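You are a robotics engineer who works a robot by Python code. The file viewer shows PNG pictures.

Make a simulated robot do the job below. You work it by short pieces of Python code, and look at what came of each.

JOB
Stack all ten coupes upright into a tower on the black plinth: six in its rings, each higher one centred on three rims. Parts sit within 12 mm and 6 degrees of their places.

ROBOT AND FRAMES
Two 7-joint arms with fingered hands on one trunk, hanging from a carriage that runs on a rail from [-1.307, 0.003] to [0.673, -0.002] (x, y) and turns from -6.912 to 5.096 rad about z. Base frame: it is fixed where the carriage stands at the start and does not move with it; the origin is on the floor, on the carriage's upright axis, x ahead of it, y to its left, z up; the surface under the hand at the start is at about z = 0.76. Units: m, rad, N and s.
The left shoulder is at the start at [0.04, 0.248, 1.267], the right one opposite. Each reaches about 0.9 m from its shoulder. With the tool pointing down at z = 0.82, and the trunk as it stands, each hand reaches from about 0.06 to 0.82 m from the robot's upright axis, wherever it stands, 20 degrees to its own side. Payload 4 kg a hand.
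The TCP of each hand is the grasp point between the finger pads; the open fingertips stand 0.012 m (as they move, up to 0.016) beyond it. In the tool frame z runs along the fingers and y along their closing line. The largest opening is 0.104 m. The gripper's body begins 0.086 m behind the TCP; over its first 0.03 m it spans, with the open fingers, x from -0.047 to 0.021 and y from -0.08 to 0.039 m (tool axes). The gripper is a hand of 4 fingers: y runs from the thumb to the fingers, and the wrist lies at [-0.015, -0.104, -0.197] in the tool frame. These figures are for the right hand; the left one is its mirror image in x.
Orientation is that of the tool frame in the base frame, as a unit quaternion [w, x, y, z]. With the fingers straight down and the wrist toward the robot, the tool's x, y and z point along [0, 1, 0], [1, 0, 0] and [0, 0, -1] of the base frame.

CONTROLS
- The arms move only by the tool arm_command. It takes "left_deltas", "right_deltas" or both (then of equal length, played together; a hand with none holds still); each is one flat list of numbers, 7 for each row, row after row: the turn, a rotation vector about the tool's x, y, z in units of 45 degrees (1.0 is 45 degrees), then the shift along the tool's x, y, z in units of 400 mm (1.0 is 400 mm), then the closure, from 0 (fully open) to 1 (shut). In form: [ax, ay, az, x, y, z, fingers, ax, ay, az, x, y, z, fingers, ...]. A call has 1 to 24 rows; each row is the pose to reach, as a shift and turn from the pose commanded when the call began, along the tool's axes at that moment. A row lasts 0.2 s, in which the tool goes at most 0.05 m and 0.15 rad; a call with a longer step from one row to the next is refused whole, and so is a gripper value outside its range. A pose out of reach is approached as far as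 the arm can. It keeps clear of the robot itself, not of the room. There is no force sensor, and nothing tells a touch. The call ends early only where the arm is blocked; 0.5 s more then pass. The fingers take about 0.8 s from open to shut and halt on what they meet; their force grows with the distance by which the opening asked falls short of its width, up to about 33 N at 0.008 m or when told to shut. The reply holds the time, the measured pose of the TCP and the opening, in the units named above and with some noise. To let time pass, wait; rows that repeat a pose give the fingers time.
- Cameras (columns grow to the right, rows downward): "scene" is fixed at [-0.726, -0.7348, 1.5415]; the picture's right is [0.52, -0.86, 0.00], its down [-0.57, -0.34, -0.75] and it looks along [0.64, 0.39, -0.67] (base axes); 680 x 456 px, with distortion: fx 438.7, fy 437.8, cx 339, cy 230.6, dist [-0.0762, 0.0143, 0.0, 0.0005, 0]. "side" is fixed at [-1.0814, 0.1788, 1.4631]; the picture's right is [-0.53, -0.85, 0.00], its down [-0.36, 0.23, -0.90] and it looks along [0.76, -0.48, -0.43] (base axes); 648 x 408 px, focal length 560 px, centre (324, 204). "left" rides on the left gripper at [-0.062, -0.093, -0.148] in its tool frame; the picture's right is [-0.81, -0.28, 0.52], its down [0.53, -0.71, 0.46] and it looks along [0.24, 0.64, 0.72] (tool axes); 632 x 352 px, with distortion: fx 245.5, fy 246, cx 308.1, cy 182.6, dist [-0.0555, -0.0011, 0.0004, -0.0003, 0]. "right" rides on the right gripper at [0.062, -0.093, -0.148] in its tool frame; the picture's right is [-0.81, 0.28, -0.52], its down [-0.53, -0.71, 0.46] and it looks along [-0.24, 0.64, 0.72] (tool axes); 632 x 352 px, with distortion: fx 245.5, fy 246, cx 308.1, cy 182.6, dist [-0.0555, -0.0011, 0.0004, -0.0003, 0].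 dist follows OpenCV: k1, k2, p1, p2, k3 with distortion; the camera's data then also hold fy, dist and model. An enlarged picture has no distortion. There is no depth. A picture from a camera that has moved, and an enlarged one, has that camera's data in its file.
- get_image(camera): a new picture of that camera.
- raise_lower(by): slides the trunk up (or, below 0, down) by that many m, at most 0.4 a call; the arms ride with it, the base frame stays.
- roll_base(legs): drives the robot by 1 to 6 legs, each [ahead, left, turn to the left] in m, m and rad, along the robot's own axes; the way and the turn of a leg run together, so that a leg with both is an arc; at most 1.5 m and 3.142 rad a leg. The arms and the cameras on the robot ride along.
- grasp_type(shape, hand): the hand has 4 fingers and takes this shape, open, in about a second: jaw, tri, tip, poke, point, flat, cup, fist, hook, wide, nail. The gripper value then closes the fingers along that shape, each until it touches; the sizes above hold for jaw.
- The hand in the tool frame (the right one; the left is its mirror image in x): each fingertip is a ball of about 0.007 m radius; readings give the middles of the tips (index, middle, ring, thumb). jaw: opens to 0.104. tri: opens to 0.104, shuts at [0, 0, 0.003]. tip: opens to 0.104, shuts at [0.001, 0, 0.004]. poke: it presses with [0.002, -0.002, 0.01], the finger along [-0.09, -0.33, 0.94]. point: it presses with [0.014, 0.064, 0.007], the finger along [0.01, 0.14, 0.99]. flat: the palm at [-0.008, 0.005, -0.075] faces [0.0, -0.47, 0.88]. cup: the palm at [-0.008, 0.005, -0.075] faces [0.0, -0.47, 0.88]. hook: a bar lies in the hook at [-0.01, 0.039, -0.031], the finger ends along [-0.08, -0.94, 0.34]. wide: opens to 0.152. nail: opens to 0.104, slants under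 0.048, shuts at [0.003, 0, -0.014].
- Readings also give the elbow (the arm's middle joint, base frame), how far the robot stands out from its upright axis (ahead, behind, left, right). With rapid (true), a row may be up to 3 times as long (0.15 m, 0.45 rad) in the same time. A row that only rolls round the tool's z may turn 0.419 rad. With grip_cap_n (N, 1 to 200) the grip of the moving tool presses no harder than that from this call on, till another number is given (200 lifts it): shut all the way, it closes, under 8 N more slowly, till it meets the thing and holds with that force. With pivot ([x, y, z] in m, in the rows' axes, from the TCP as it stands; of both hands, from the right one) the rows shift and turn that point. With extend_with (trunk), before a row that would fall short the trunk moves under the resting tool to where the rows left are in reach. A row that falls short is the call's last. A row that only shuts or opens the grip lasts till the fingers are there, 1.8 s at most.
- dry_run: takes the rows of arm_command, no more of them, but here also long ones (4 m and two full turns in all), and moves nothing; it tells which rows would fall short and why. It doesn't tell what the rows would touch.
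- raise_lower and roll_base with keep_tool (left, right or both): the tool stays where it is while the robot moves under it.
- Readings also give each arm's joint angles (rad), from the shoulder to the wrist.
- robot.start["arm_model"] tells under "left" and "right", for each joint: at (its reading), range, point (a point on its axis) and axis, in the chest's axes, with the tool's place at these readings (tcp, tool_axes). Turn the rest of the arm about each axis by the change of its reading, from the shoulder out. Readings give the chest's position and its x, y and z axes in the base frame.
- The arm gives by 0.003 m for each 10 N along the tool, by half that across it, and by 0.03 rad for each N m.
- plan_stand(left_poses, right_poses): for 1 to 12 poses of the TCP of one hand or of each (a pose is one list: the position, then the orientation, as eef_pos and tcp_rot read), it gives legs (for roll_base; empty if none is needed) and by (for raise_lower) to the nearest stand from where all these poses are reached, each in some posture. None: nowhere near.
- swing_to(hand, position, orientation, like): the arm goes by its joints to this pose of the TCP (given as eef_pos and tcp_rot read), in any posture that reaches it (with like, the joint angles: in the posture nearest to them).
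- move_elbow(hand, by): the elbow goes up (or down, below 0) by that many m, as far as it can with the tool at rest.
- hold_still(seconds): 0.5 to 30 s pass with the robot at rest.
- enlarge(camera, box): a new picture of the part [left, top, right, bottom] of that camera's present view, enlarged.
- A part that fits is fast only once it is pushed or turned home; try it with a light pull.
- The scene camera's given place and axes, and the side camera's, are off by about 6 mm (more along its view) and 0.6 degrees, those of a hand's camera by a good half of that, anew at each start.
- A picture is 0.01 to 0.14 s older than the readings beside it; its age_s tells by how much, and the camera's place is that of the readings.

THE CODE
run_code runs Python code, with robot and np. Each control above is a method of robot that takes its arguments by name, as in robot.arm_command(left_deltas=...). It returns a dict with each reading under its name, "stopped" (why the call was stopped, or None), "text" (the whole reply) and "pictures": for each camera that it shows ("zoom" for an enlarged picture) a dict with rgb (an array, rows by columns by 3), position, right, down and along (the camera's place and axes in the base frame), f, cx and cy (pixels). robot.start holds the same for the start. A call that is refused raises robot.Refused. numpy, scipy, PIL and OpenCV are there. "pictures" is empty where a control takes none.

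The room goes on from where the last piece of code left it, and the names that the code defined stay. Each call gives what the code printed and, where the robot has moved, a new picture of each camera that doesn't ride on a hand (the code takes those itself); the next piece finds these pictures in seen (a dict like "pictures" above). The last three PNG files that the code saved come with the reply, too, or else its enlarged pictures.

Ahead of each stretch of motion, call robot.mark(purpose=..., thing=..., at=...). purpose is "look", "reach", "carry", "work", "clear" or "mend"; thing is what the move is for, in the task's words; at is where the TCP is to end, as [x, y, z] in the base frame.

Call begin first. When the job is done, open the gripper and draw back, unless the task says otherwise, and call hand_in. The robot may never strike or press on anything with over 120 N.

Request:
begin()

```text
The code runs in /workdir/runs/start0.
time: 0.0
left_eef_pos: [0.3156, -0.0381, 1.0014]
left_tcp_rot: [0.0, 0.707, 0.707, 0.0]
left_gripper_width: 0.1035
left_shape: jaw
left_fingertips: [[-0.0058, 0.0583, 0.0032], [0.0111, 0.0594, 0.0044], [0.0278, 0.0604, 0.0001], [0.0002, -0.0595, 0.0022]]
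left_joint angles: [0.023, -0.136, -0.991, 2.318, -0.634, -1.962, 0.592]
left_elbow: [0.0663, 0.1804, 0.9469]
right_eef_pos: [0.3358, -0.5211, 1.0676]
right_tcp_rot: [0.0, 0.707, 0.707, -0.001]
right_gripper_width: 0.1035
right_shape: jaw
right_fingertips: [[0.0061, 0.0574, 0.002], [-0.0109, 0.0589, 0.004], [-0.0274, 0.0585, 0.0004], [0.0002, -0.0588, 0.002]]
right_joint angles: [0.229, 2.536, -0.956, 2.26, 0.192, 0.166, 1.874]
right_elbow: [-0.0017, -0.4526, 1.5179]
trunk travel left (down, up): [-0.389, 0.374]
robot x, y, heading: [-0.0023, -0.003, -0.003]
stands out: [0.411, 0.094, 0.312, 0.585]
chest position: [0.001, 0.0013, 1.2676]
chest axes: [[1.0, 0.0, 0.0], [0.0, 1.0, 0.0], [0.0, 0.0, 1.0]]
at 0 s; pictures: scene, side
```

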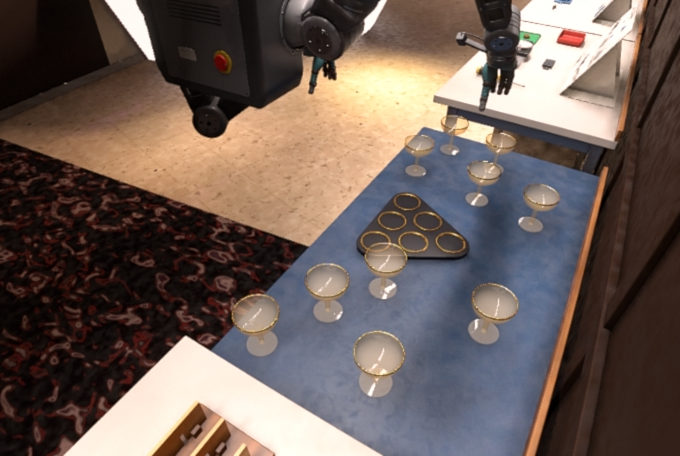

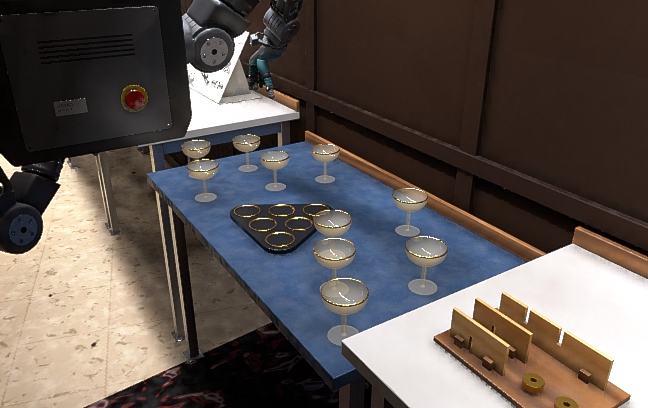

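```python
import pprint
s=robot.start
for k,v in s.items():
    if k not in('pictures','text'): print(k, v)
for c,p in s['pictures'].items():
    print(c,{k:v for k,v in p.items() if k!='rgb'})
import os; print(os.listdir('.'))
z1=robot.enlarge(camera='scene',box=[330,170,500,284])
z2=robot.enlarge(camera='side',box=[215,175,365,269])
for z in (z1,z2):
    print({k:(v if k!='rgb' else v.shape) for k,v in z['pictures']['zoom'].items()})
```

```text
stopped None
time 0.0
left_eef_pos [0.3156, -0.0381, 1.0014]
left_tcp_rot [0.0, 0.707, 0.707, 0.0]
left_gripper_width 0.1035
left_shape jaw
left_fingertips [[-0.0058, 0.0583, 0.0032], [0.0111, 0.0594, 0.0044], [0.0278, 0.0604, 0.0001], [0.0002, -0.0595, 0.0022]]
left_joint angles [0.023, -0.136, -0.991, 2.318, -0.634, -1.962, 0.592]
left_elbow [0.0663, 0.1804, 0.9469]
right_eef_pos [0.3358, -0.5211, 1.0676]
right_tcp_rot [0.0, 0.707, 0.707, -0.001]
right_gripper_width 0.1035
right_shape jaw
right_fingertips [[0.0061, 0.0574, 0.002], [-0.0109, 0.0589, 0.004], [-0.0274, 0.0585, 0.0004], [0.0002, -0.0588, 0.002]]
right_joint angles [0.229, 2.536, -0.956, 2.26, 0.192, 0.166, 1.874]
right_elbow [-0.0017, -0.4526, 1.5179]
trunk travel left (down, up) [-0.389, 0.374]
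robot x, y, heading [-0.0023, -0.003, -0.003]
stands out [0.411, 0.094, 0.312, 0.585]
chest position [0.001, 0.0013, 1.2676]
chest axes [[1.0, 0.0, 0.0], [0.0, 1.0, 0.0], [0.0, 0.0, 1.0]]
arm_model {'left': {'at': [0.02339, -0.13614, -0.99047, 2.31762, -0.63373, -1.96105, 0.59149], 'range': [[-1.15192, 2.96706], [-0.40143, 2.56563], [-2.56563, 2.56563], [0.03491, 2.51327], [-2.86234, 2.86234], [-2.00713, 2.00713], [-3.00197, 3.00197]], 'point': [[0.04, 0.1765, 0.0], [0.04, 0.2483, 0.0], [0.0423, 0.2351, -0.0964], [0.0643, 0.1787, -0.3175], [0.1195, 0.1003, -0.2511], [0.2114, -0.023, -0.0681], [0.2444, -0.023, -0.112]], 'axis': [[0.0, -1.0, 0.0], [0.9997, 0.0, 0.0234], [-0.0232, 0.1358, 0.9905], [-0.8378, -0.5432, 0.0549], [-0.3845, 0.5158, -0.7656], [-0.4456, -0.83, -0.3354], [-0.6013, 0.0, 0.799]], 'slides': [False, False, False, False, False, False, False], 'tcp': [0.3157, -0.038, -0.2654], 'tool_axes': [[0.0001, 1.0, 0.0], [1.0, -0.0001, -0.0006], [-0.0006, 0.0, -1.0]]}, 'right': {'at': [0.22951, 2.53649, -0.95714, 2.26107, 0.19286, 0.16528, 1.87379], 'range': [[-1.15192, 2.96706], [-0.40143, 2.56563], [-2.56563, 2.56563], [0.03491, 2.51327], [-2.86234, 2.86234], [-2.00713, 2.00713], [-3.00197, 3.00197]], 'point': [[0.04, -0.1765, 0.0], [0.04, -0.2483, 0.0], [0.0218, -0.3036, 0.078], [-0.0002, -0.4535, 0.25], [0.0796, -0.4978, 0.1774], [0.2309, -0.5351, -0.0039], [0.264, -0.5351, -0.0478]], 'axis': [[0.0, -1.0, 0.0], [-0.9738, 0.0, -0.2274], [-0.187, -0.5689, 0.8009], [0.7217, 0.4736, 0.5049], [0.633, -0.1562, -0.7582], [0.762, 0.2987, 0.5746], [0.6019, 0.0009, -0.7986]], 'slides': [False, False, False, False, False, False, False], 'tcp': [0.3354, -0.5199, -0.2011], 'tool_axes': [[-0.0007, 1.0, 0.0005], [1.0, 0.0007, 0.0001], [0.0001, 0.0005, -1.0]]}}
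scene {'position': array([-0.726 , -0.7348,  1.5415]), 'right': array([ 0.5166, -0.8562,  0.    ]), 'down': array([-0.5706, -0.3443, -0.7456]), 'along': array([ 0.6384,  0.3852, -0.6664]), 'f': 438.7, 'cx': 339.0, 'cy': 230.6, 'fy': 437.8, 'dist': array([-0.0762,  0.0143,  0.    ,  0.0005,  0.    ]), 'model': 'radial', 'age_s': 0.047}
right {'position': array([ 0.2432, -0.4591,  1.2141]), 'right': array([ 0.2764, -0.8101,  0.5171]), 'down': array([-0.7133, -0.5335, -0.4544]), 'along': array([ 0.644 , -0.2433, -0.7252]), 'f': 245.5, 'cx': 308.1, 'cy': 182.6, 'fy': 246.0, 'dist': array([-0.0555, -0.0011,  0.0004, -0.0003,  0.    ]), 'model': 'radial', 'age_s': 0.037}
left {'position': array([ 0.2239, -0.1   ,  1.1498]), 'right': array([-0.2759, -0.8097, -0.518 ]), 'down': array([-0.7126,  0.534 , -0.4551]), 'along': array([ 0.645 ,  0.2435, -0.7244]), 'f': 245.5, 'cx': 308.1, 'cy': 182.6, 'fy': 246.0, 'dist': array([-0.0555, -0.0011,  0.0004, -0.0003,  0.    ]), 'model': 'radial', 'age_s': 0.04}
side {'position': array([-1.0814,  0.1788,  1.4631]), 'right': array([-0.5336, -0.8458,  0.    ]), 'down': array([-0.3631,  0.2291, -0.9031]), 'along': array([ 0.7638, -0.4819, -0.4293]), 'f': 560.5, 'cx': 324.0, 'cy': 204.0, 'age_s': 0.072}
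['now.json', '.link', '.new', '.mark', '.shown', 'printed.txt', 'pics']
{'position': array([-0.726 , -0.7348,  1.5415]), 'right': array([ 0.5166, -0.8562,  0.    ]), 'down': array([-0.5706, -0.3443, -0.7456]), 'along': array([ 0.6384,  0.3852, -0.6664]), 'f': 1730.2, 'cx': 36.7, 'cy': 242.1, 'age_s': 0.047, 'rgb': (455, 680, 3)}
{'position': array([-1.0814,  0.1788,  1.4631]), 'right': array([-0.5336, -0.8458,  0.    ]), 'down': array([-0.3631,  0.2291, -0.9031]), 'along': array([ 0.7638, -0.4819, -0.4293]), 'f': 2421.3, 'cx': 470.9, 'cy': 126.2, 'age_s': 0.072, 'rgb': (408, 648, 3)}
at 0 s; pictures: 002_zoom.png, 003_zoom.png
```

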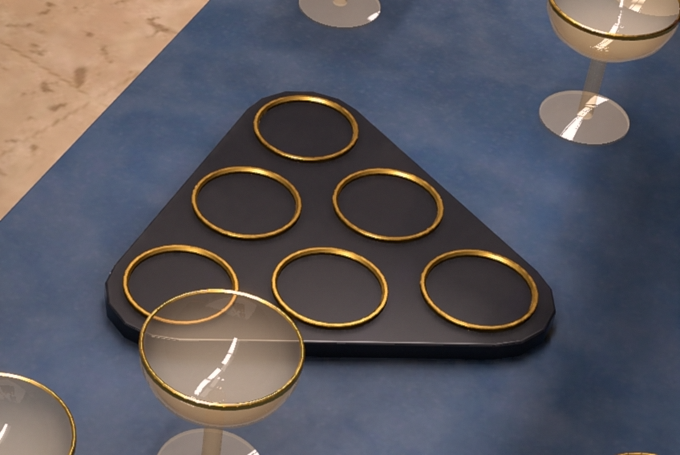

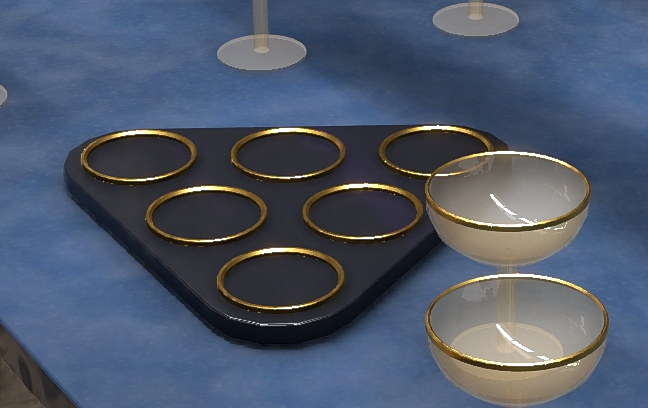

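```python
from PIL import Image
import cv2
def save(p,name,scale=1):
    im=Image.fromarray(p['rgb'] if isinstance(p,dict) else p)
    if scale!=1: im=im.resize((int(im.width*scale),int(im.height*scale)),Image.LANCZOS)
    im.save(name)
L0=robot.get_image(camera='left')['pictures']['left']
R0=robot.get_image(camera='right')['pictures']['right']
save(L0,'l.png',2);save(R0,'r.png',2)
save(s['pictures']['scene'],'sc.png',2)
print(open('now.json').read()[:1500])
```

```text
{"scene": "pics/001_scene", "side": "pics/001_side"}
at 0 s; pictures: l.png, r.png, sc.png
```

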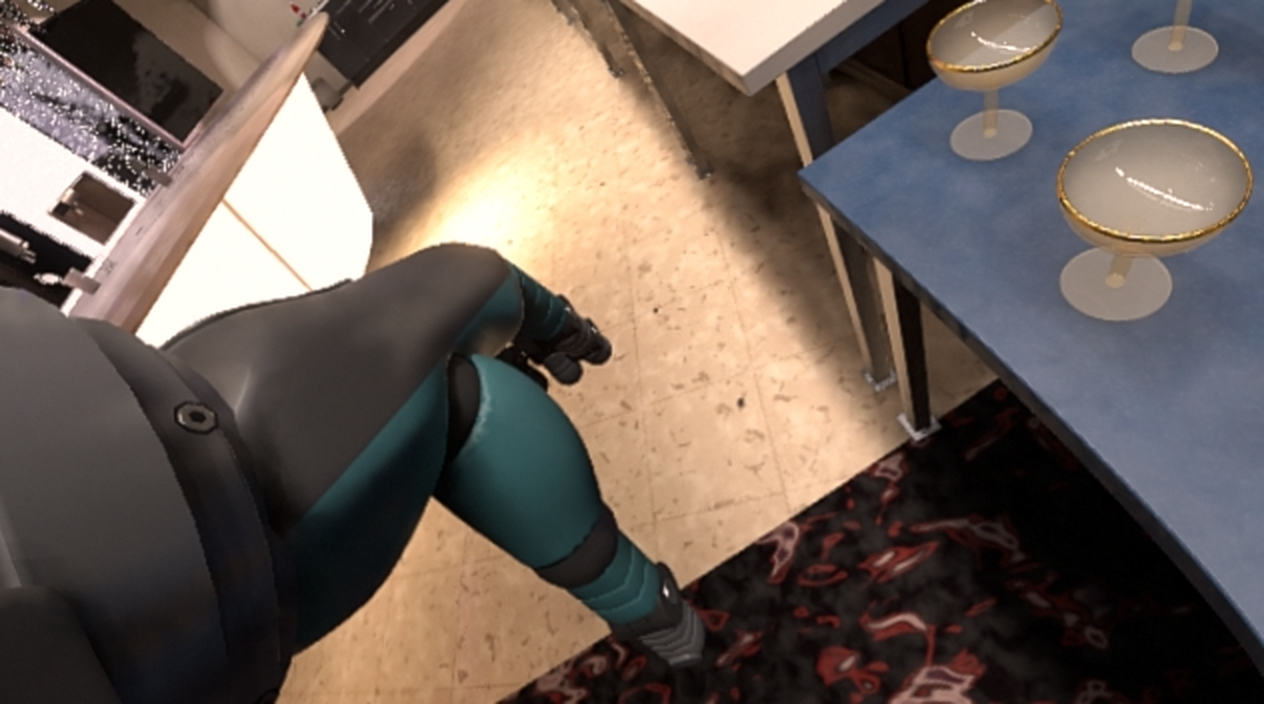

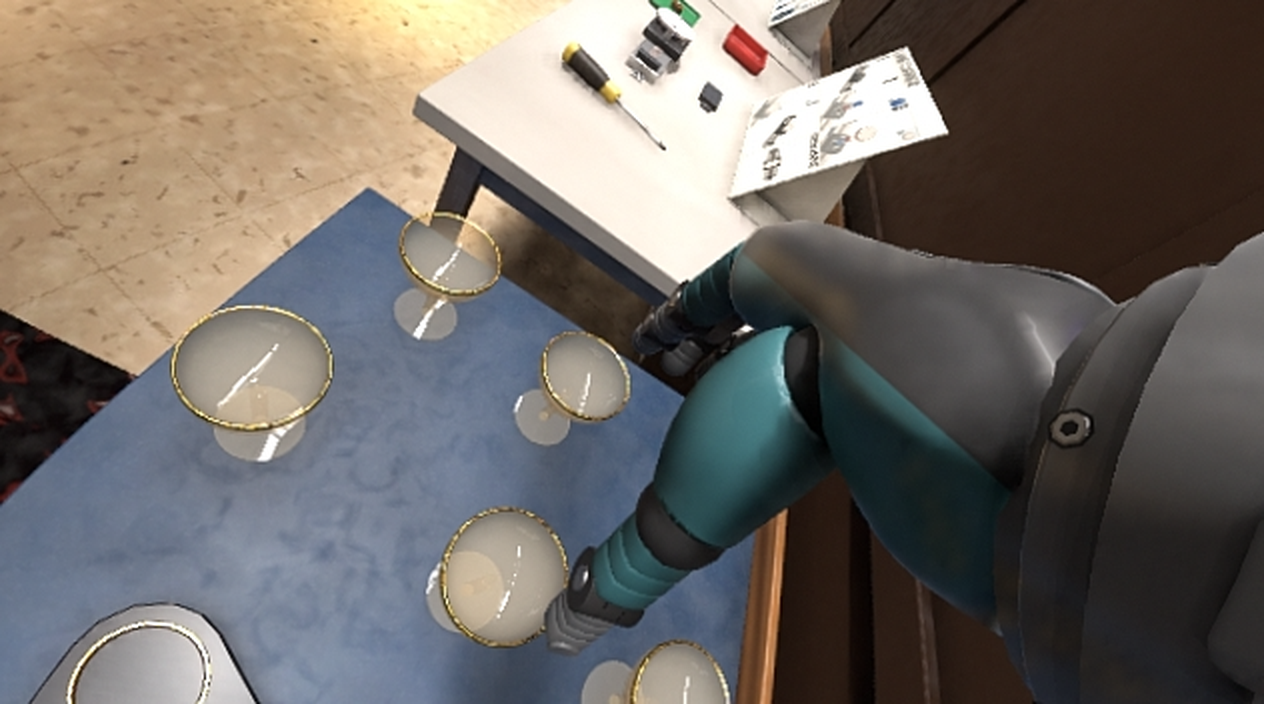

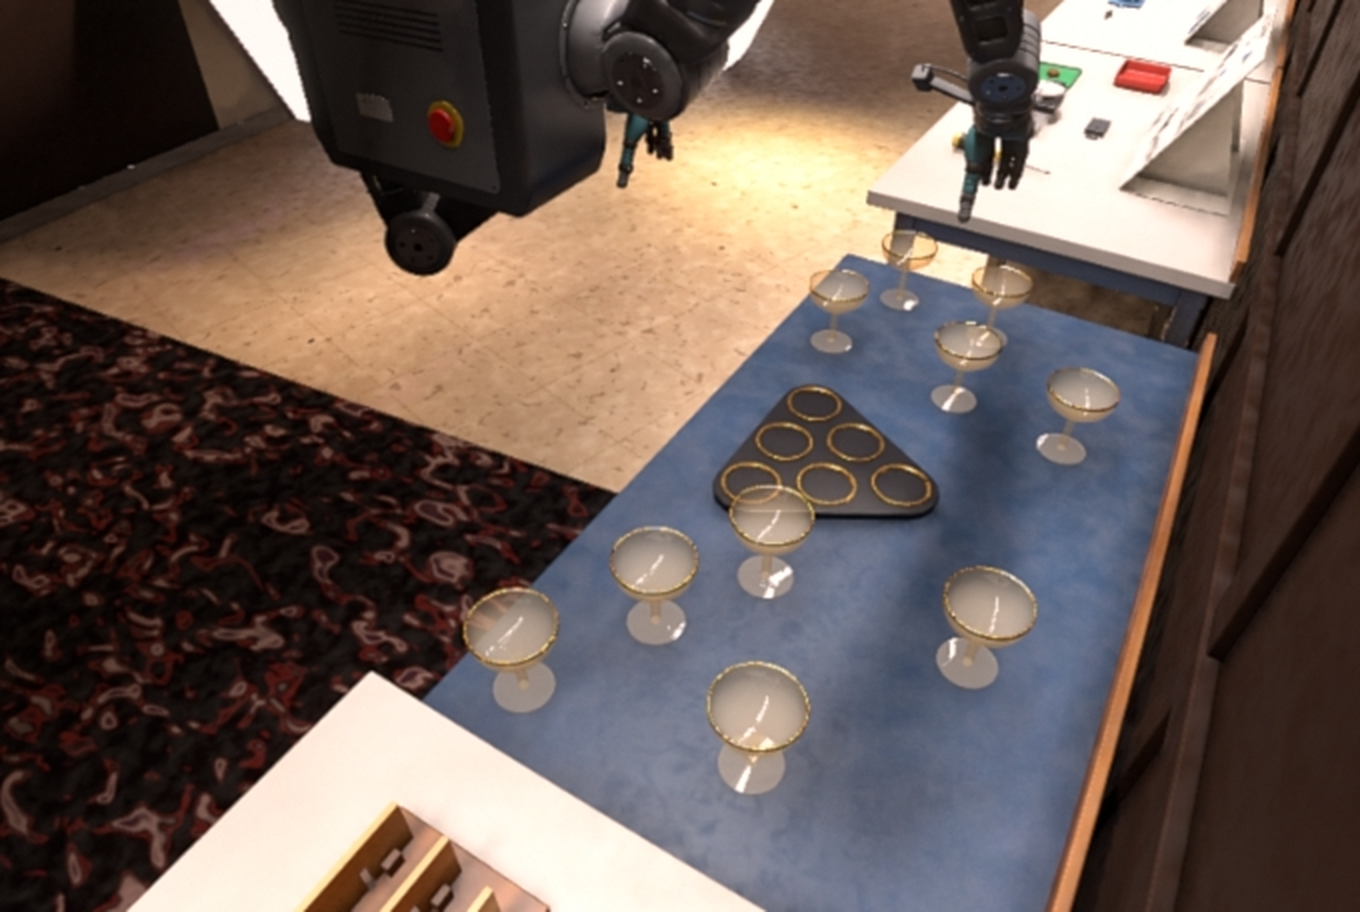

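```python
from scipy.spatial.transform import Rotation as Rot
from scipy.optimize import least_squares
np.set_printoptions(precision=4,suppress=True,linewidth=160)
def camR(p): return np.array([p['right'],p['down'],p['along']],float)
def proj(p,X):
    X=np.atleast_2d(X); c=(X-p['position'])@camR(p).T
    x=c[:,0]/c[:,2]; y=c[:,1]/c[:,2]
    if 'dist' in p and p['dist'] is not None:
        k1,k2,p1,p2,k3=p['dist']; r2=x*x+y*y; g=1+k1*r2+k2*r2**2+k3*r2**3
        x,y=x*g+2*p1*x*y+p2*(r2+2*x*x), y*g+p1*(r2+2*y*y)+2*p2*x*y
    return np.c_[p['f']*x+p['cx'],p.get('fy',p['f'])*y+p['cy']]
def ray(p,uv):
    uv=np.atleast_2d(np.array(uv,float))
    if 'dist' in p and p['dist'] is not None:
        K=np.array([[p['f'],0,p['cx']],[0,p.get('fy',p['f']),p['cy']],[0,0,1]])
        xy=cv2.undistortPointsIter(uv.reshape(-1,1,2),K,np.array(p['dist'],float),None,None,(3,50,1e-9)).reshape(-1,2)
    else: xy=np.c_[(uv[:,0]-p['cx'])/p['f'],(uv[:,1]-p['cy'])/p.get('fy',p['f'])]
    d=np.c_[xy,np.ones(len(xy))]@camR(p)
    return d/np.linalg.norm(d,axis=1,keepdims=True)
def onz(p,uv,z):
    d=ray(p,uv); t=(z-p['position'][2])/d[:,2]; return p['position']+d*t[:,None]
def tri(*obs):
    A=np.zeros((3,3));b=np.zeros(3)
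    for p,uv in obs:
        d=ray(p,uv)[0];M=np.eye(3)-np.outer(d,d);A+=M;b+=M@p['position']
    X=np.linalg.solve(A,b)
    return X,[float(np.linalg.norm(np.cross(X-p['position'],ray(p,uv)[0]))) for p,uv in obs]
SC=s['pictures']['scene'];SD=s['pictures']['side']
sc={'A':((523,686),(511,626)),'B':((656,621),(654,562)),'C':((765,576),(771,514)),'D':((751,765),(758,706)),'E':((967,662),(989,603)),'F':((831,341),(839,286)),'G':((899,299),(909,246)),'H':((990,335),(1002,280)),'I':((953,398),(967,339)),'J':((1061,448),(1082,389))}
sd={'A':((343,333),(344,291)),'B':((335,290),(334,248)),'C':((333,260),(332,219)),'D':((422,287),(426,246)),'E':((406,230),(409,196)),'F':((205,197),(203,165)),'G':((197,175),(195,145)),'H':((248,168),(246,139)),'I':((275,187),(274,155)),'J':((324,179),(325,149))}
rough={}
for k in sc:
    f,e1=tri((SC,np.array(sc[k][0])/2),(SD,sd[k][0])); r,e2=tri((SC,np.array(sc[k][1])/2),(SD,sd[k][1]))
    rough[k]=r
    print(k,f,np.round(e1,4),r,np.round(e2,4))
Z1=z1['pictures']['zoom'];Z2=z2['pictures']['zoom']
rs=[(306,128),(246,202),(388,204),(181,284),(330,287),(479,289)]
rd=[(139,155),(206,214),(288,153),(281,279),(363,212),(437,151)]
rings=[]
for a,b in zip(rs,rd):
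    X,e=tri((Z1,a),(Z2,b)); rings.append(X); print(X,e)
```

```text
A [-0.3593 -0.3248  0.7621] [0.0049 0.0049] [-0.3587 -0.3245  0.861 ] [0.0035 0.0035]
B [-0.2149 -0.3978  0.7562] [0.0013 0.0013] [-0.2143 -0.3973  0.8599] [0.0049 0.0049]
C [-0.0905 -0.4713  0.7489] [0.0016 0.0016] [-0.0903 -0.4707  0.8584] [0.0024 0.0024]
D [-0.3127 -0.5693  0.7555] [0.0048 0.0048] [-0.313  -0.5696  0.8607] [0.0046 0.0046]
E [-0.0836 -0.7141  0.7542] [0.0054 0.0054] [-0.0847 -0.7141  0.8551] [0.0045 0.0045]
F [ 0.4068 -0.3377  0.7542] [0.0031 0.0031] [ 0.4028 -0.34    0.8582] [0.0033 0.0033]
G [ 0.5966 -0.3836  0.7491] [0.0033 0.0033] [ 0.5903 -0.3854  0.855 ] [0.0039 0.0039]
H [ 0.5635 -0.553   0.7506] [0.0018 0.0018] [ 0.5566 -0.5495  0.8565] [0.0025 0.0025]
I [ 0.3649 -0.5532  0.7526] [0.0028 0.0028] [ 0.3605 -0.5523  0.8604] [0.0034 0.0034]
J [ 0.3381 -0.7196  0.7507] [0.0042 0.0042] [ 0.3318 -0.7185  0.8568] [0.0033 0.0033]
[ 0.221  -0.3907  0.772 ] [0.0026016516382504286, 0.0026016516382505704]
[ 0.1236 -0.3901  0.7723] [0.002379268541423932, 0.00237926854142385]
[ 0.173  -0.4741  0.7716] [0.002536299815775893, 0.002536299815776134]
[ 0.0268 -0.3903  0.7724] [0.001967748061549253, 0.0019677480615491578]
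[ 0.0756 -0.474   0.7716] [0.002333474164586056, 0.002333474164586137]
[ 0.1242 -0.5576  0.7715] [0.002521605451378036, 0.002521605451378014]
at 0 s; pictures: none, as the robot has not moved
```

```python
def zoom_at(cam,p,X,half=0.08,minw=None):
    uv=proj(p,X)[0]; dist=(np.array(X)-p['position'])@p['along']
    H,W=p['rgb'].shape[:2]
    h=max(p['f']*half/dist,H/12.); w=h*W/H
    l=int(round(np.clip(uv[0]-w,0,W-2*w))); t=int(round(np.clip(uv[1]-h,0,H-2*h)))
    return robot.enlarge(camera=cam,box=[l,t,int(min(W,l+2*w)),int(min(H,t+2*h))])['pictures']['zoom']
ZZ={}
for k,r in rough.items():
    X=r-[0,0,0.05]
    ZZ[k,'scene']=zoom_at('scene',SC,X,0.075); ZZ[k,'side']=zoom_at('side',SD,X,0.075)
for k in 'FGHI':
    ZZ[k,'right']=zoom_at('right',R0,rough[k]-[0,0,0.04],0.07)
for k in 'FG':
    ZZ[k,'left']=zoom_at('left',L0,rough[k]-[0,0,0.04],0.08)
def montage(ims,cols,name,scale=1):
    ims=[i['rgb'] if isinstance(i,dict) else i for i in ims]
    h=max(i.shape[0] for i in ims);w=max(i.shape[1] for i in ims)
    rows=(len(ims)+cols-1)//cols
    M=np.zeros((h*rows,w*cols,3),np.uint8)
    for n,i in enumerate(ims): M[n//cols*h:n//cols*h+i.shape[0],n%cols*w:n%cols*w+i.shape[1]]=i
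    save(M,name,scale)
montage([ZZ['A','side'],ZZ['D','side'],ZZ['E','side'],ZZ['J','side']],2,'a.png')
montage([ZZ['A','scene'],ZZ['D','scene'],ZZ['E','scene'],ZZ['J','scene']],2,'b.png')
montage([ZZ['F','right'],ZZ['G','right'],ZZ['H','right'],ZZ['I','right'],ZZ['F','left'],ZZ['G','left']],2,'c.png')
```

```text
at 0 s; pictures: a.png, b.png, c.png
```

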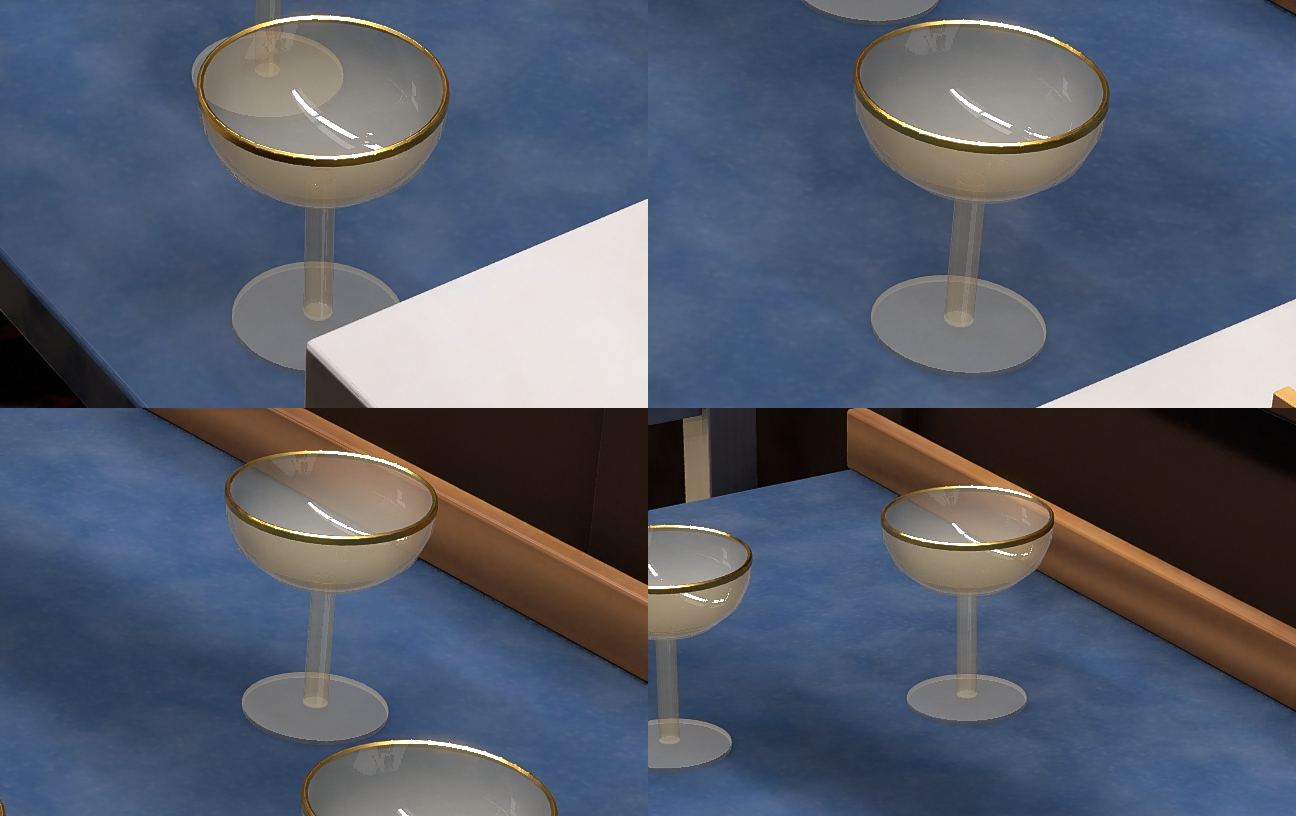

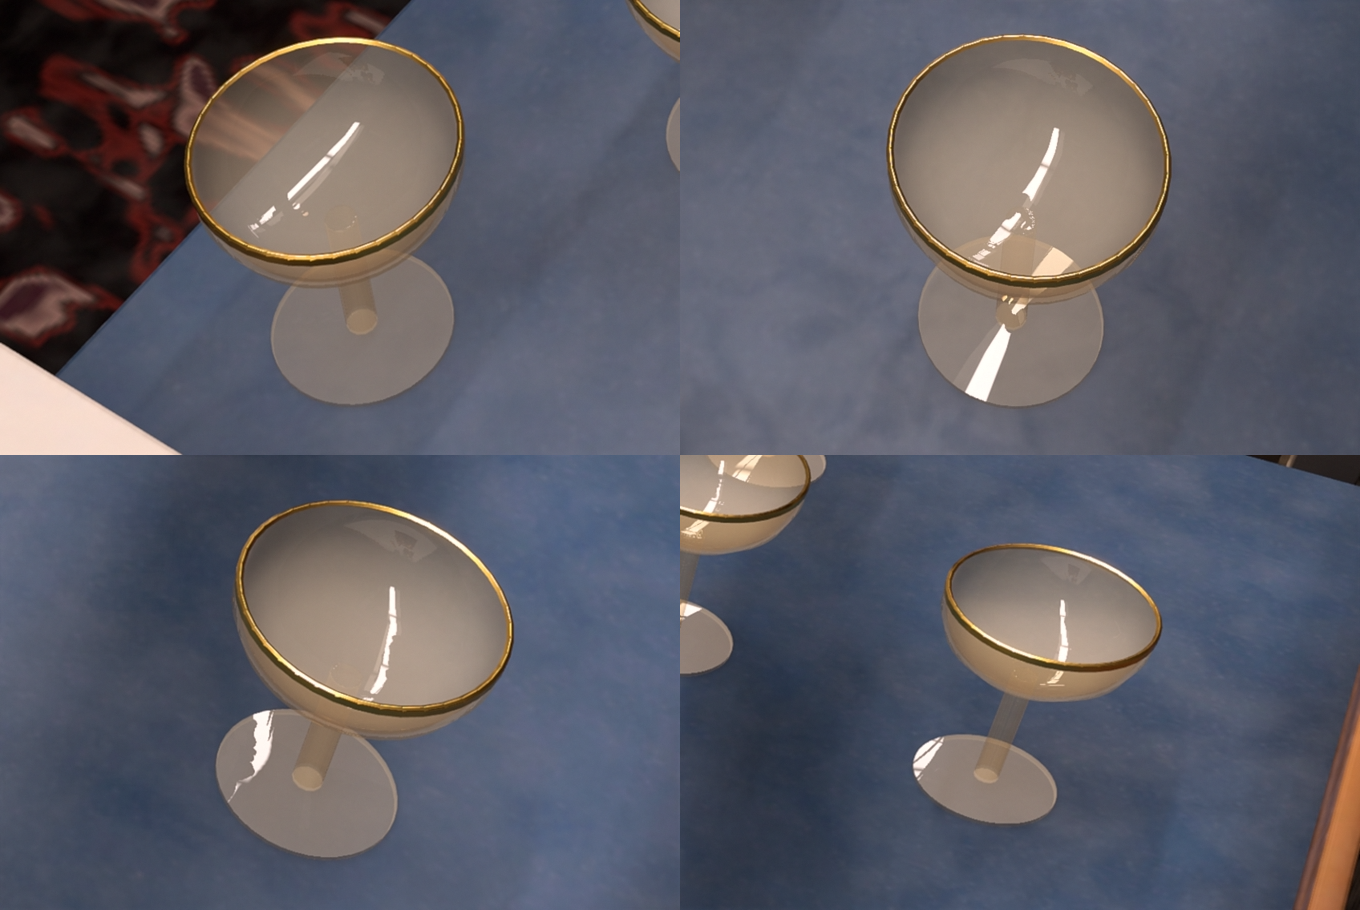

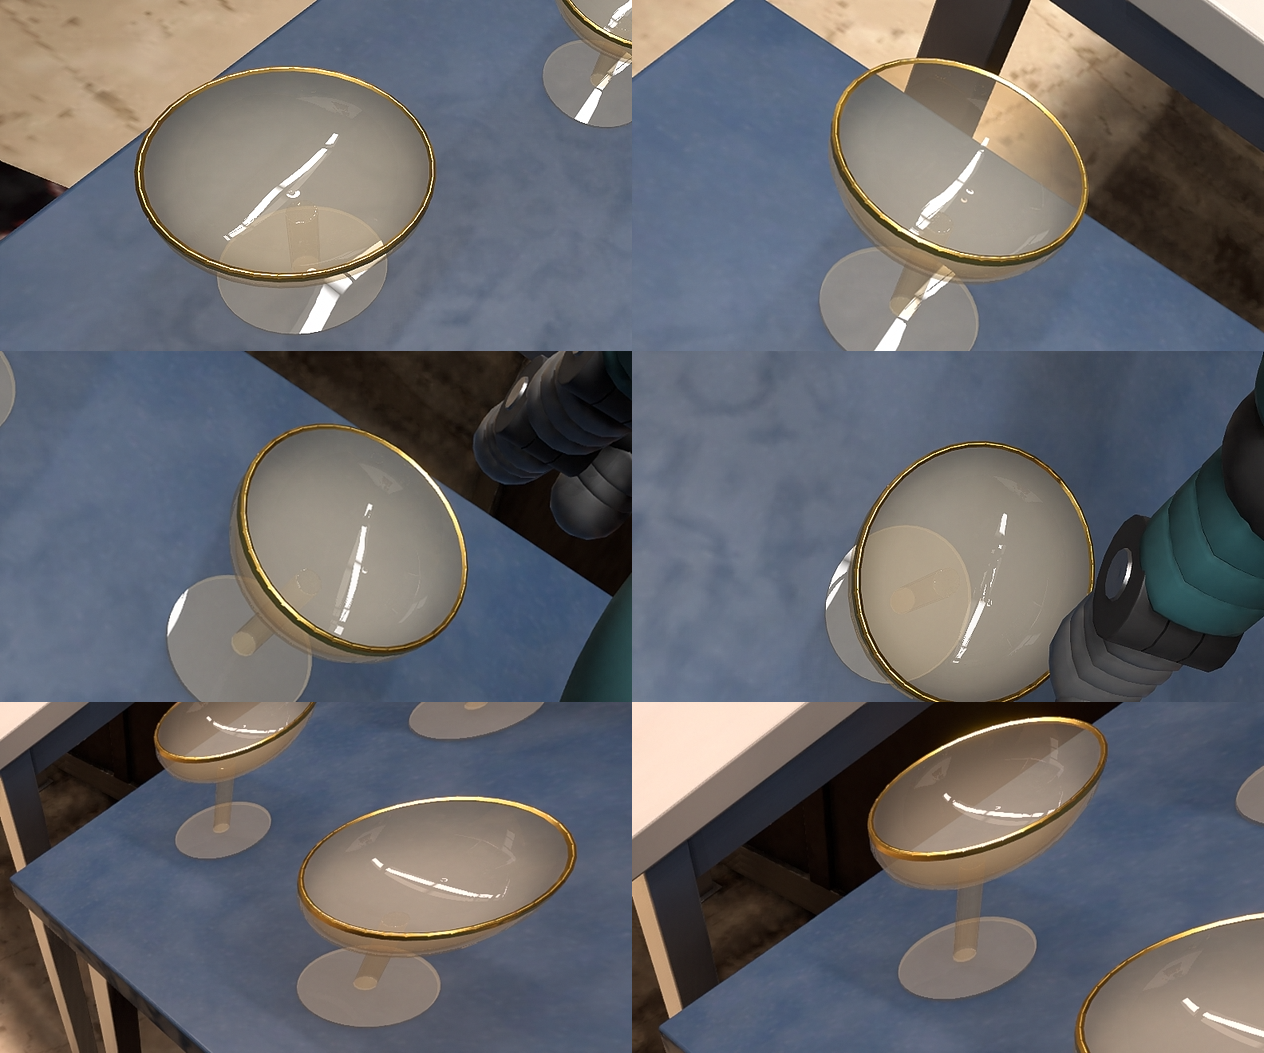

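```python
from scipy.ndimage import map_coordinates, gaussian_filter
def circ(c,r,n=120):
    a=np.linspace(0,2*np.pi,n,endpoint=False)
    return np.c_[c[0]+r*np.cos(a),c[1]+r*np.sin(a),np.full(n,c[2])]
def goldness(rgb):
    f=rgb.astype(float); R,G,B=f[...,0],f[...,1],f[...,2]
    sat=(np.minimum(R,G*1.25)-B)/(np.maximum(R,G)+25)
    return sat
def fit_rim(p,c0,r0,thr=0.36,win=(0.012,0.006,0.0035,0.003),fixr=False):
    g=goldness(p['rgb']); vv,uu=np.nonzero(g>thr)
    P=onz(p,np.c_[uu,vv],c0[2])[:,:2]
    c=np.array(c0[:2],float); r=r0
    # coarse search
    near=np.abs(np.linalg.norm(P-c,axis=1)-r)<win[0]+0.008
    Q=P[near][::3]; best=(-1,c)
    for dx in np.arange(-win[0],win[0]+1e-9,0.0015):
        for dy in np.arange(-win[0],win[0]+1e-9,0.0015):
            d=Q-(c+[dx,dy]); m=np.abs(np.linalg.norm(d,axis=1)-r)<0.0015
            sc_=len(np.unique((np.arctan2(d[m,1],d[m,0])*15).astype(int)))+m.sum()*1e-3
            if sc_>best[0]: best=(sc_,c+[dx,dy])
    c=best[1]
    for w in win[1:]:
        d=P-c; rr=np.linalg.norm(d,axis=1); m=np.abs(rr-r)<w
        a=((np.arctan2(d[m,1],d[m,0])+np.pi)/(2*np.pi)*72).astype(int)
        pts=np.array([P[m][a==i].mean(0) for i in range(72) if (a==i).sum()>=3])
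        o=least_squares(lambda x:np.linalg.norm(pts-x[:2],axis=1)-(r0 if fixr else x[2]),[c[0],c[1],r],loss='soft_l1',f_scale=0.0004)
        c=o.x[:2]; r=o.x[2]
    ok=np.abs(o.fun)<0.0012
    uv=proj(p,np.c_[pts[ok],np.full(ok.sum(),c0[2])])
    return np.array([c[0],c[1],c0[2]]),r,uv,o.fun.std()
def draw(p,curves,pts=None,col=(255,0,0)):
    im=np.ascontiguousarray(p['rgb'].copy())
    for X in curves:
        for u,v in proj(p,X):
            if abs(u)<5000 and abs(v)<5000: cv2.circle(im,(int(round(u)),int(round(v))),1,col,-1)
    if pts is not None:
        for u,v in pts: cv2.circle(im,(int(round(u)),int(round(v))),2,(0,255,0),-1)
    return im
obs={}; ims=[]
for (k,cam),p in ZZ.items():
    c0=rough[k].copy(); c0[2]=0.859
    c,r,uv,e=fit_rim(p,c0,0.0455,win=(0.015,0.005,0.0035,0.003))
    obs[k,cam]=(p,uv); print(k,cam,c,round(r,4),len(uv),round(e,5))
    ims.append(draw(p,[circ(c,r)],uv))
montage(ims[:12],4,'a.png',0.6);montage(ims[12:],4,'b.png',0.6)
```

```text
A scene [-0.3605 -0.3247  0.859 ] 0.0448 72 0.0003
A side [-0.3535 -0.3266  0.859 ] 0.0449 65 0.00057
B scene [-0.2162 -0.3979  0.859 ] 0.0448 65 0.0004
B side [-0.2085 -0.3986  0.859 ] 0.0449 63 0.00067
C scene [-0.0942 -0.473   0.859 ] 0.0449 69 0.00055
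C side [-0.0856 -0.4728  0.859 ] 0.045 57 0.00073
D scene [-0.3164 -0.5705  0.859 ] 0.0446 72 0.0002
D side [-0.3075 -0.571   0.859 ] 0.0451 56 0.00078
E scene [-0.0922 -0.7158  0.859 ] 0.0448 62 0.00046
E side [-0.0819 -0.7175  0.859 ] 0.0462 50 0.00103
F scene [ 0.3989 -0.3409  0.859 ] 0.0449 67 0.00059
F side [ 0.407  -0.3381  0.859 ] 0.0455 59 0.00078
G scene [ 0.578  -0.3889  0.859 ] 0.0449 63 0.00072
G side [ 0.5881 -0.3857  0.859 ] 0.0454 56 0.00077
H scene [ 0.5437 -0.5516  0.859 ] 0.0448 65 0.00074
H side [ 0.5536 -0.5476  0.859 ] 0.0458 50 0.00083
I scene [ 0.3556 -0.5561  0.859 ] 0.0452 69 0.00057
I side [ 0.3643 -0.553   0.859 ] 0.0454 52 0.00089
J scene [ 0.3238 -0.7208  0.859 ] 0.0451 58 0.00059
J side [ 0.3343 -0.7201  0.859 ] 0.0467 49 0.00111
F right [ 0.3821 -0.3409  0.859 ] 0.0451 72 0.00013
G right [ 0.5638 -0.3908  0.859 ] 0.0452 68 0.00055
H right [ 0.5296 -0.5549  0.859 ] 0.0455 64 0.0005
I right [ 0.3383 -0.559   0.859 ] 0.0454 62 0.00023
F left [ 0.3783 -0.341   0.859 ] 0.0447 67 0.00035
G left [ 0.5651 -0.3902  0.859 ] 0.0464 23 0.00107
at 0 s; pictures: a.png, b.png
```

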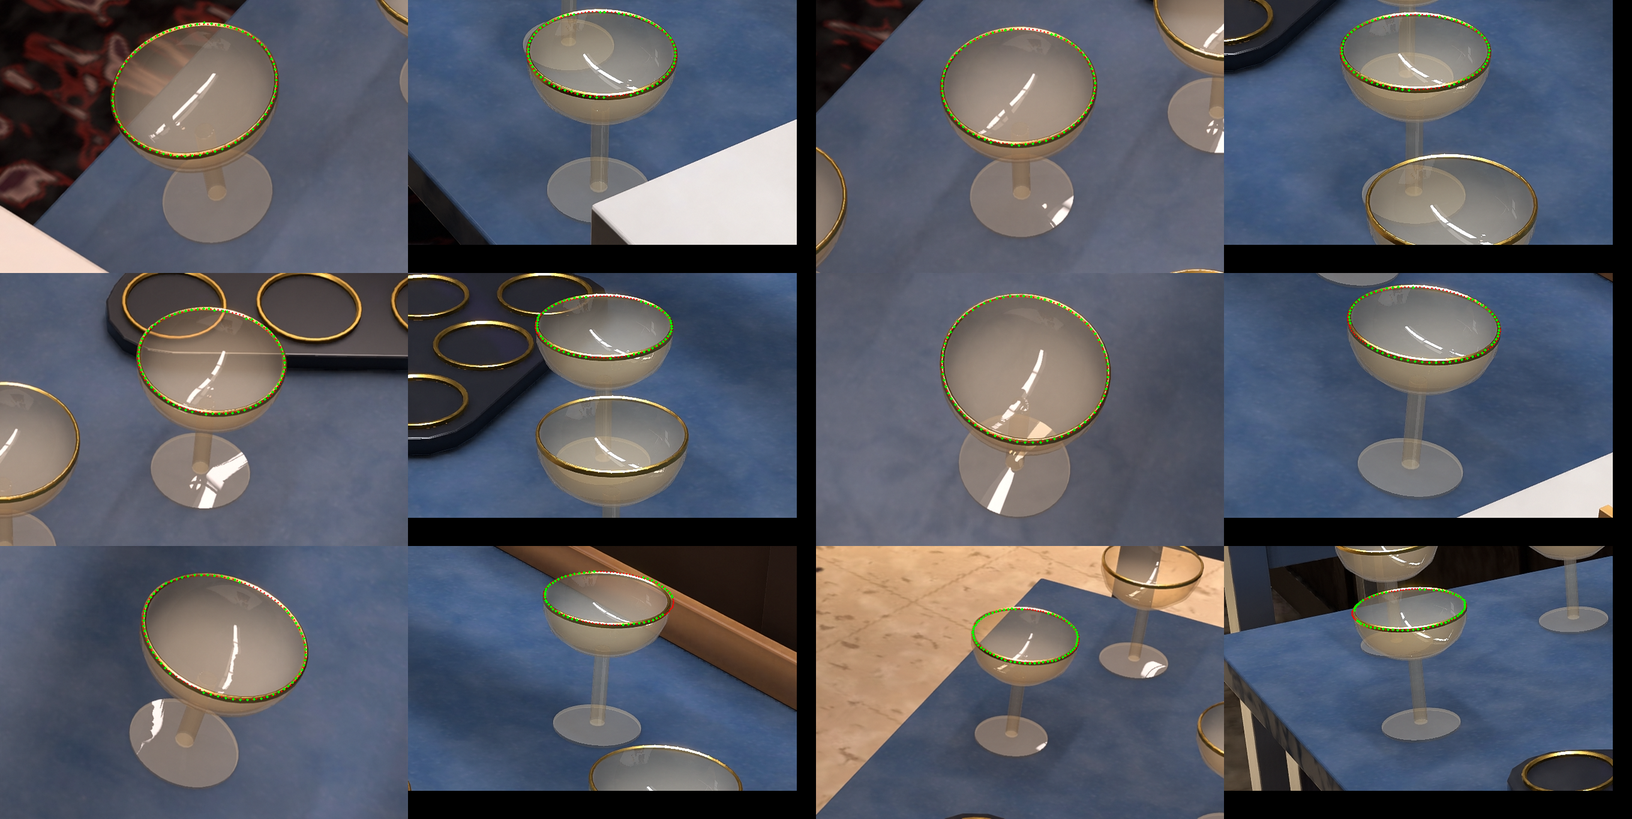

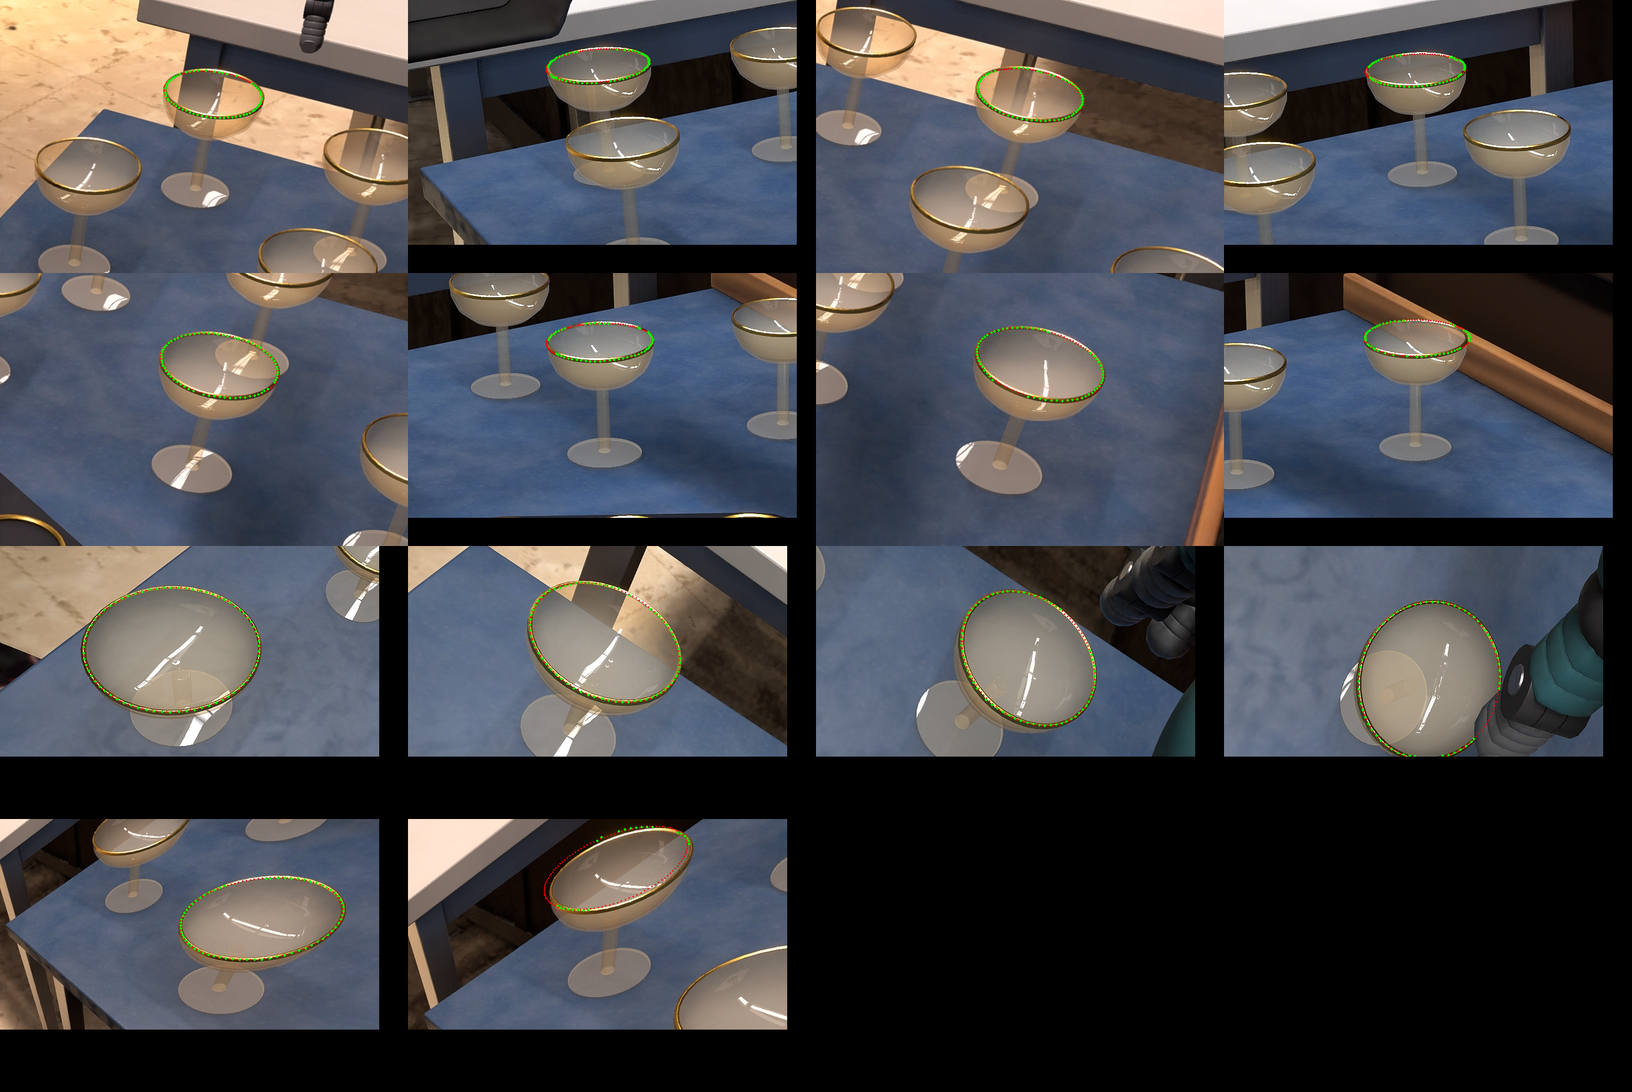

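```python
del obs['G','left']
ringobs={}; ims=[]
for cam,p in (('scene',Z1),('side',Z2)):
    cur=[];pp=[]
    for i,X in enumerate(rings):
        c,r,uv,e=fit_rim(p,np.array([X[0],X[1],0.772]),0.038,win=(0.006,0.005,0.004,0.0035))
        ringobs[i,cam]=(p,uv); print(i,cam,c,round(r,4),len(uv),round(e,5)); cur.append(circ(c,r)); pp.append(uv)
    ims.append(draw(p,cur,np.vstack(pp)))
ZR=robot.enlarge(camera='right',box=[0,270,148,352])['pictures']['zoom']
ims.append(ZR['rgb'])
montage(ims,2,'a.png')
footobs=[(k,c,ZZ[k,c],uv) for k,c,uv in [('A','side',(318,311)),('D','side',(310,319)),('E','side',(316,294)),('J','side',(319,286)),('A','scene',(361,321)),('D','scene',(331,316)),('E','scene',(307,323)),('J','scene',(306,320)),('G','right',(269,305)),('H','right',(243,292)),('I','right',(269,248)),('F','left',(365,279)),('G','left',(332,251))]]
cams=['scene','side','right','left']; names=list('ABCDEFGHIJ')
def corr(p,d):
    q=dict(p); R=camR(p); q['position']=p['position']+d[:3]@R
    Rn=Rot.from_rotvec(d[3:6]).as_matrix().T@R
    q['right'],q['down'],q['along']=Rn; return q
def unpack(x):
    return dict(cam={c:x[6*i:6*i+6] for i,c in enumerate(cams)},xy={k:x[24+2*i:26+2*i] for i,k in enumerate(names)},ring=x[44:56].reshape(6,2),zr=x[56],rr=x[57],zf=x[58],zp=x[59],rp=x[60])
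def circ_res(q,uv,c,r):
    P=onz(q,uv,c[2]); d=P[:,:2]-c[:2]; n=np.linalg.norm(d,axis=1); 
    Q=np.c_[c[:2]+d/n[:,None]*r,P[:,2]]
    t=np.c_[-d[:,1],d[:,0],0*n]/n[:,None]
    v=Q-q['position']; m=np.cross(v,t); m/=np.linalg.norm(m,axis=1,keepdims=True)
    return ((P-Q)*m).sum(1)
def res(x):
    u=unpack(x); out=[]
    for (k,cam),(p,uv) in obs.items():
        out.append(circ_res(corr(p,u['cam'][cam]),uv,np.r_[u['xy'][k],u['zr']],u['rr'])/0.0005*np.sqrt(6/len(uv)))
    for (i,cam),(p,uv) in ringobs.items():
        out.append(circ_res(corr(p,u['cam'][cam]),uv,np.r_[u['ring'][i],u['zp']],u['rp'])/0.0005*np.sqrt(6/len(uv)))
    for k,cam,p,uv in footobs:
        q=corr(p,u['cam'][cam]); X=np.r_[u['xy'][k],u['zf']]
        out.append((proj(q,X)[0]-uv)/q['f']*np.linalg.norm(X-q['position'])/0.0005)
    for c in cams:
        f=1 if c in('scene','side') else 0.55
        out.append(u['cam'][c]/(f*np.array([.004,.004,.007,.007,.007,.007])))
    return np.concatenate(out)
x0=np.r_[np.zeros(24),np.concatenate([rough[k][:2] for k in names]),np.array(rings)[:,:2].ravel(),0.859,0.045,0.756,0.772,0.038]
o=least_squares(res,x0,loss='soft_l1',f_scale=2,x_scale=0.001)
U=unpack(o.x); pprint.pprint(U); print(o.cost)
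cov=np.linalg.inv(o.jac.T@o.jac); pprint.pprint(unpack(np.sqrt(np.diag(cov))))
```

```text
0 scene [ 0.2174 -0.3916  0.772 ] 0.0358 70 0.00033
1 scene [ 0.1208 -0.3912  0.772 ] 0.0358 72 0.00018
2 scene [ 0.1688 -0.475   0.772 ] 0.0358 72 0.00023
3 scene [ 0.0244 -0.3907  0.772 ] 0.0357 72 0.0002
4 scene [ 0.0721 -0.4746  0.772 ] 0.0358 72 0.00018
5 scene [ 0.12   -0.5584  0.772 ] 0.0357 72 0.00019
0 side [ 0.2247 -0.3909  0.772 ] 0.0357 62 0.00081
1 side [ 0.1282 -0.3912  0.772 ] 0.0358 63 0.00062
2 side [ 0.176 -0.474  0.772] 0.0356 60 0.00089
3 side [ 0.0314 -0.3912  0.772 ] 0.0357 65 0.00061
4 side [ 0.0791 -0.4741  0.772 ] 0.0358 60 0.0009
5 side [ 0.1278 -0.5572  0.772 ] 0.0355 45 0.00107
{'cam': {'left': array([-0.001 , -0.0049, -0.0026, -0.0022,  0.0035,  0.0031]),
         'right': array([-0.003 ,  0.0012,  0.001 ,  0.0034, -0.0042, -0.0005]),
         'scene': array([-0.0037,  0.001 ,  0.0034, -0.0011, -0.0019, -0.0009]),
         'side': array([ 0.0039, -0.0001,  0.0032, -0.0011,  0.0048,  0.0015])},
 'ring': array([[ 0.1985, -0.3919],
       [ 0.1038, -0.3917],
       [ 0.1509, -0.4737],
       [ 0.0091, -0.3914],
       [ 0.056 , -0.4735],
       [ 0.1032, -0.5556]]),
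 'rp': np.float64(0.0350653456420938),
 'rr': np.float64(0.04406132215736573),
 'xy': {'A': array([-0.3683, -0.3267]),
        'B': array([-0.2263, -0.3983]),
        'C': array([-0.1061, -0.4719]),
        'D': array([-0.3243, -0.568 ]),
        'E': array([-0.1039, -0.711 ]),
        'F': array([ 0.3769, -0.3411]),
        'G': array([ 0.5536, -0.3884]),
        'H': array([ 0.5201, -0.548 ]),
        'I': array([ 0.3349, -0.5526]),
        'J': array([ 0.3041, -0.7151])},
 'zf': np.float64(0.7671071870457289),
 'zp': np.float64(0.7814375195795372),
 'zr': np.float64(0.8666950232315621)}
88.70381143008652
{'cam': {'left': array([0.0018, 0.0023, 0.0027, 0.0022, 0.0028, 0.0032]),
         'right': array([0.0022, 0.0017, 0.0026, 0.0022, 0.0025, 0.0021]),
         'scene': array([0.0028, 0.0022, 0.004 , 0.001 , 0.002 , 0.0015]),
         'side': array([0.0031, 0.0023, 0.005 , 0.0008, 0.0019, 0.0011])},
 'ring': array([[0.0024, 0.002 ],
       [0.0023, 0.002 ],
       [0.0023, 0.0021],
       [0.0022, 0.002 ],
       [0.0022, 0.0021],
       [0.0023, 0.0022]]),
 'rp': np.float64(0.00015856358781516503),
 'rr': np.float64(0.0001818545096606168),
 'xy': {'A': array([0.0025, 0.002 ]),
        'B': array([0.0023, 0.002 ]),
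        'C': array([0.0022, 0.002 ]),
        'D': array([0.0025, 0.0022]),
        'E': array([0.0023, 0.0026]),
        'F': array([0.0027, 0.0021]),
        'G': array([0.0033, 0.0023]),
        'H': array([0.0032, 0.0025]),
        'I': array([0.0027, 0.0024]),
        'J': array([0.0027, 0.0027])},
 'zf': np.float64(0.0027962155100539985),
 'zp': np.float64(0.00274801760804628),
 'zr': np.float64(0.0025334892595645685)}
at 0 s; pictures: a.png
```

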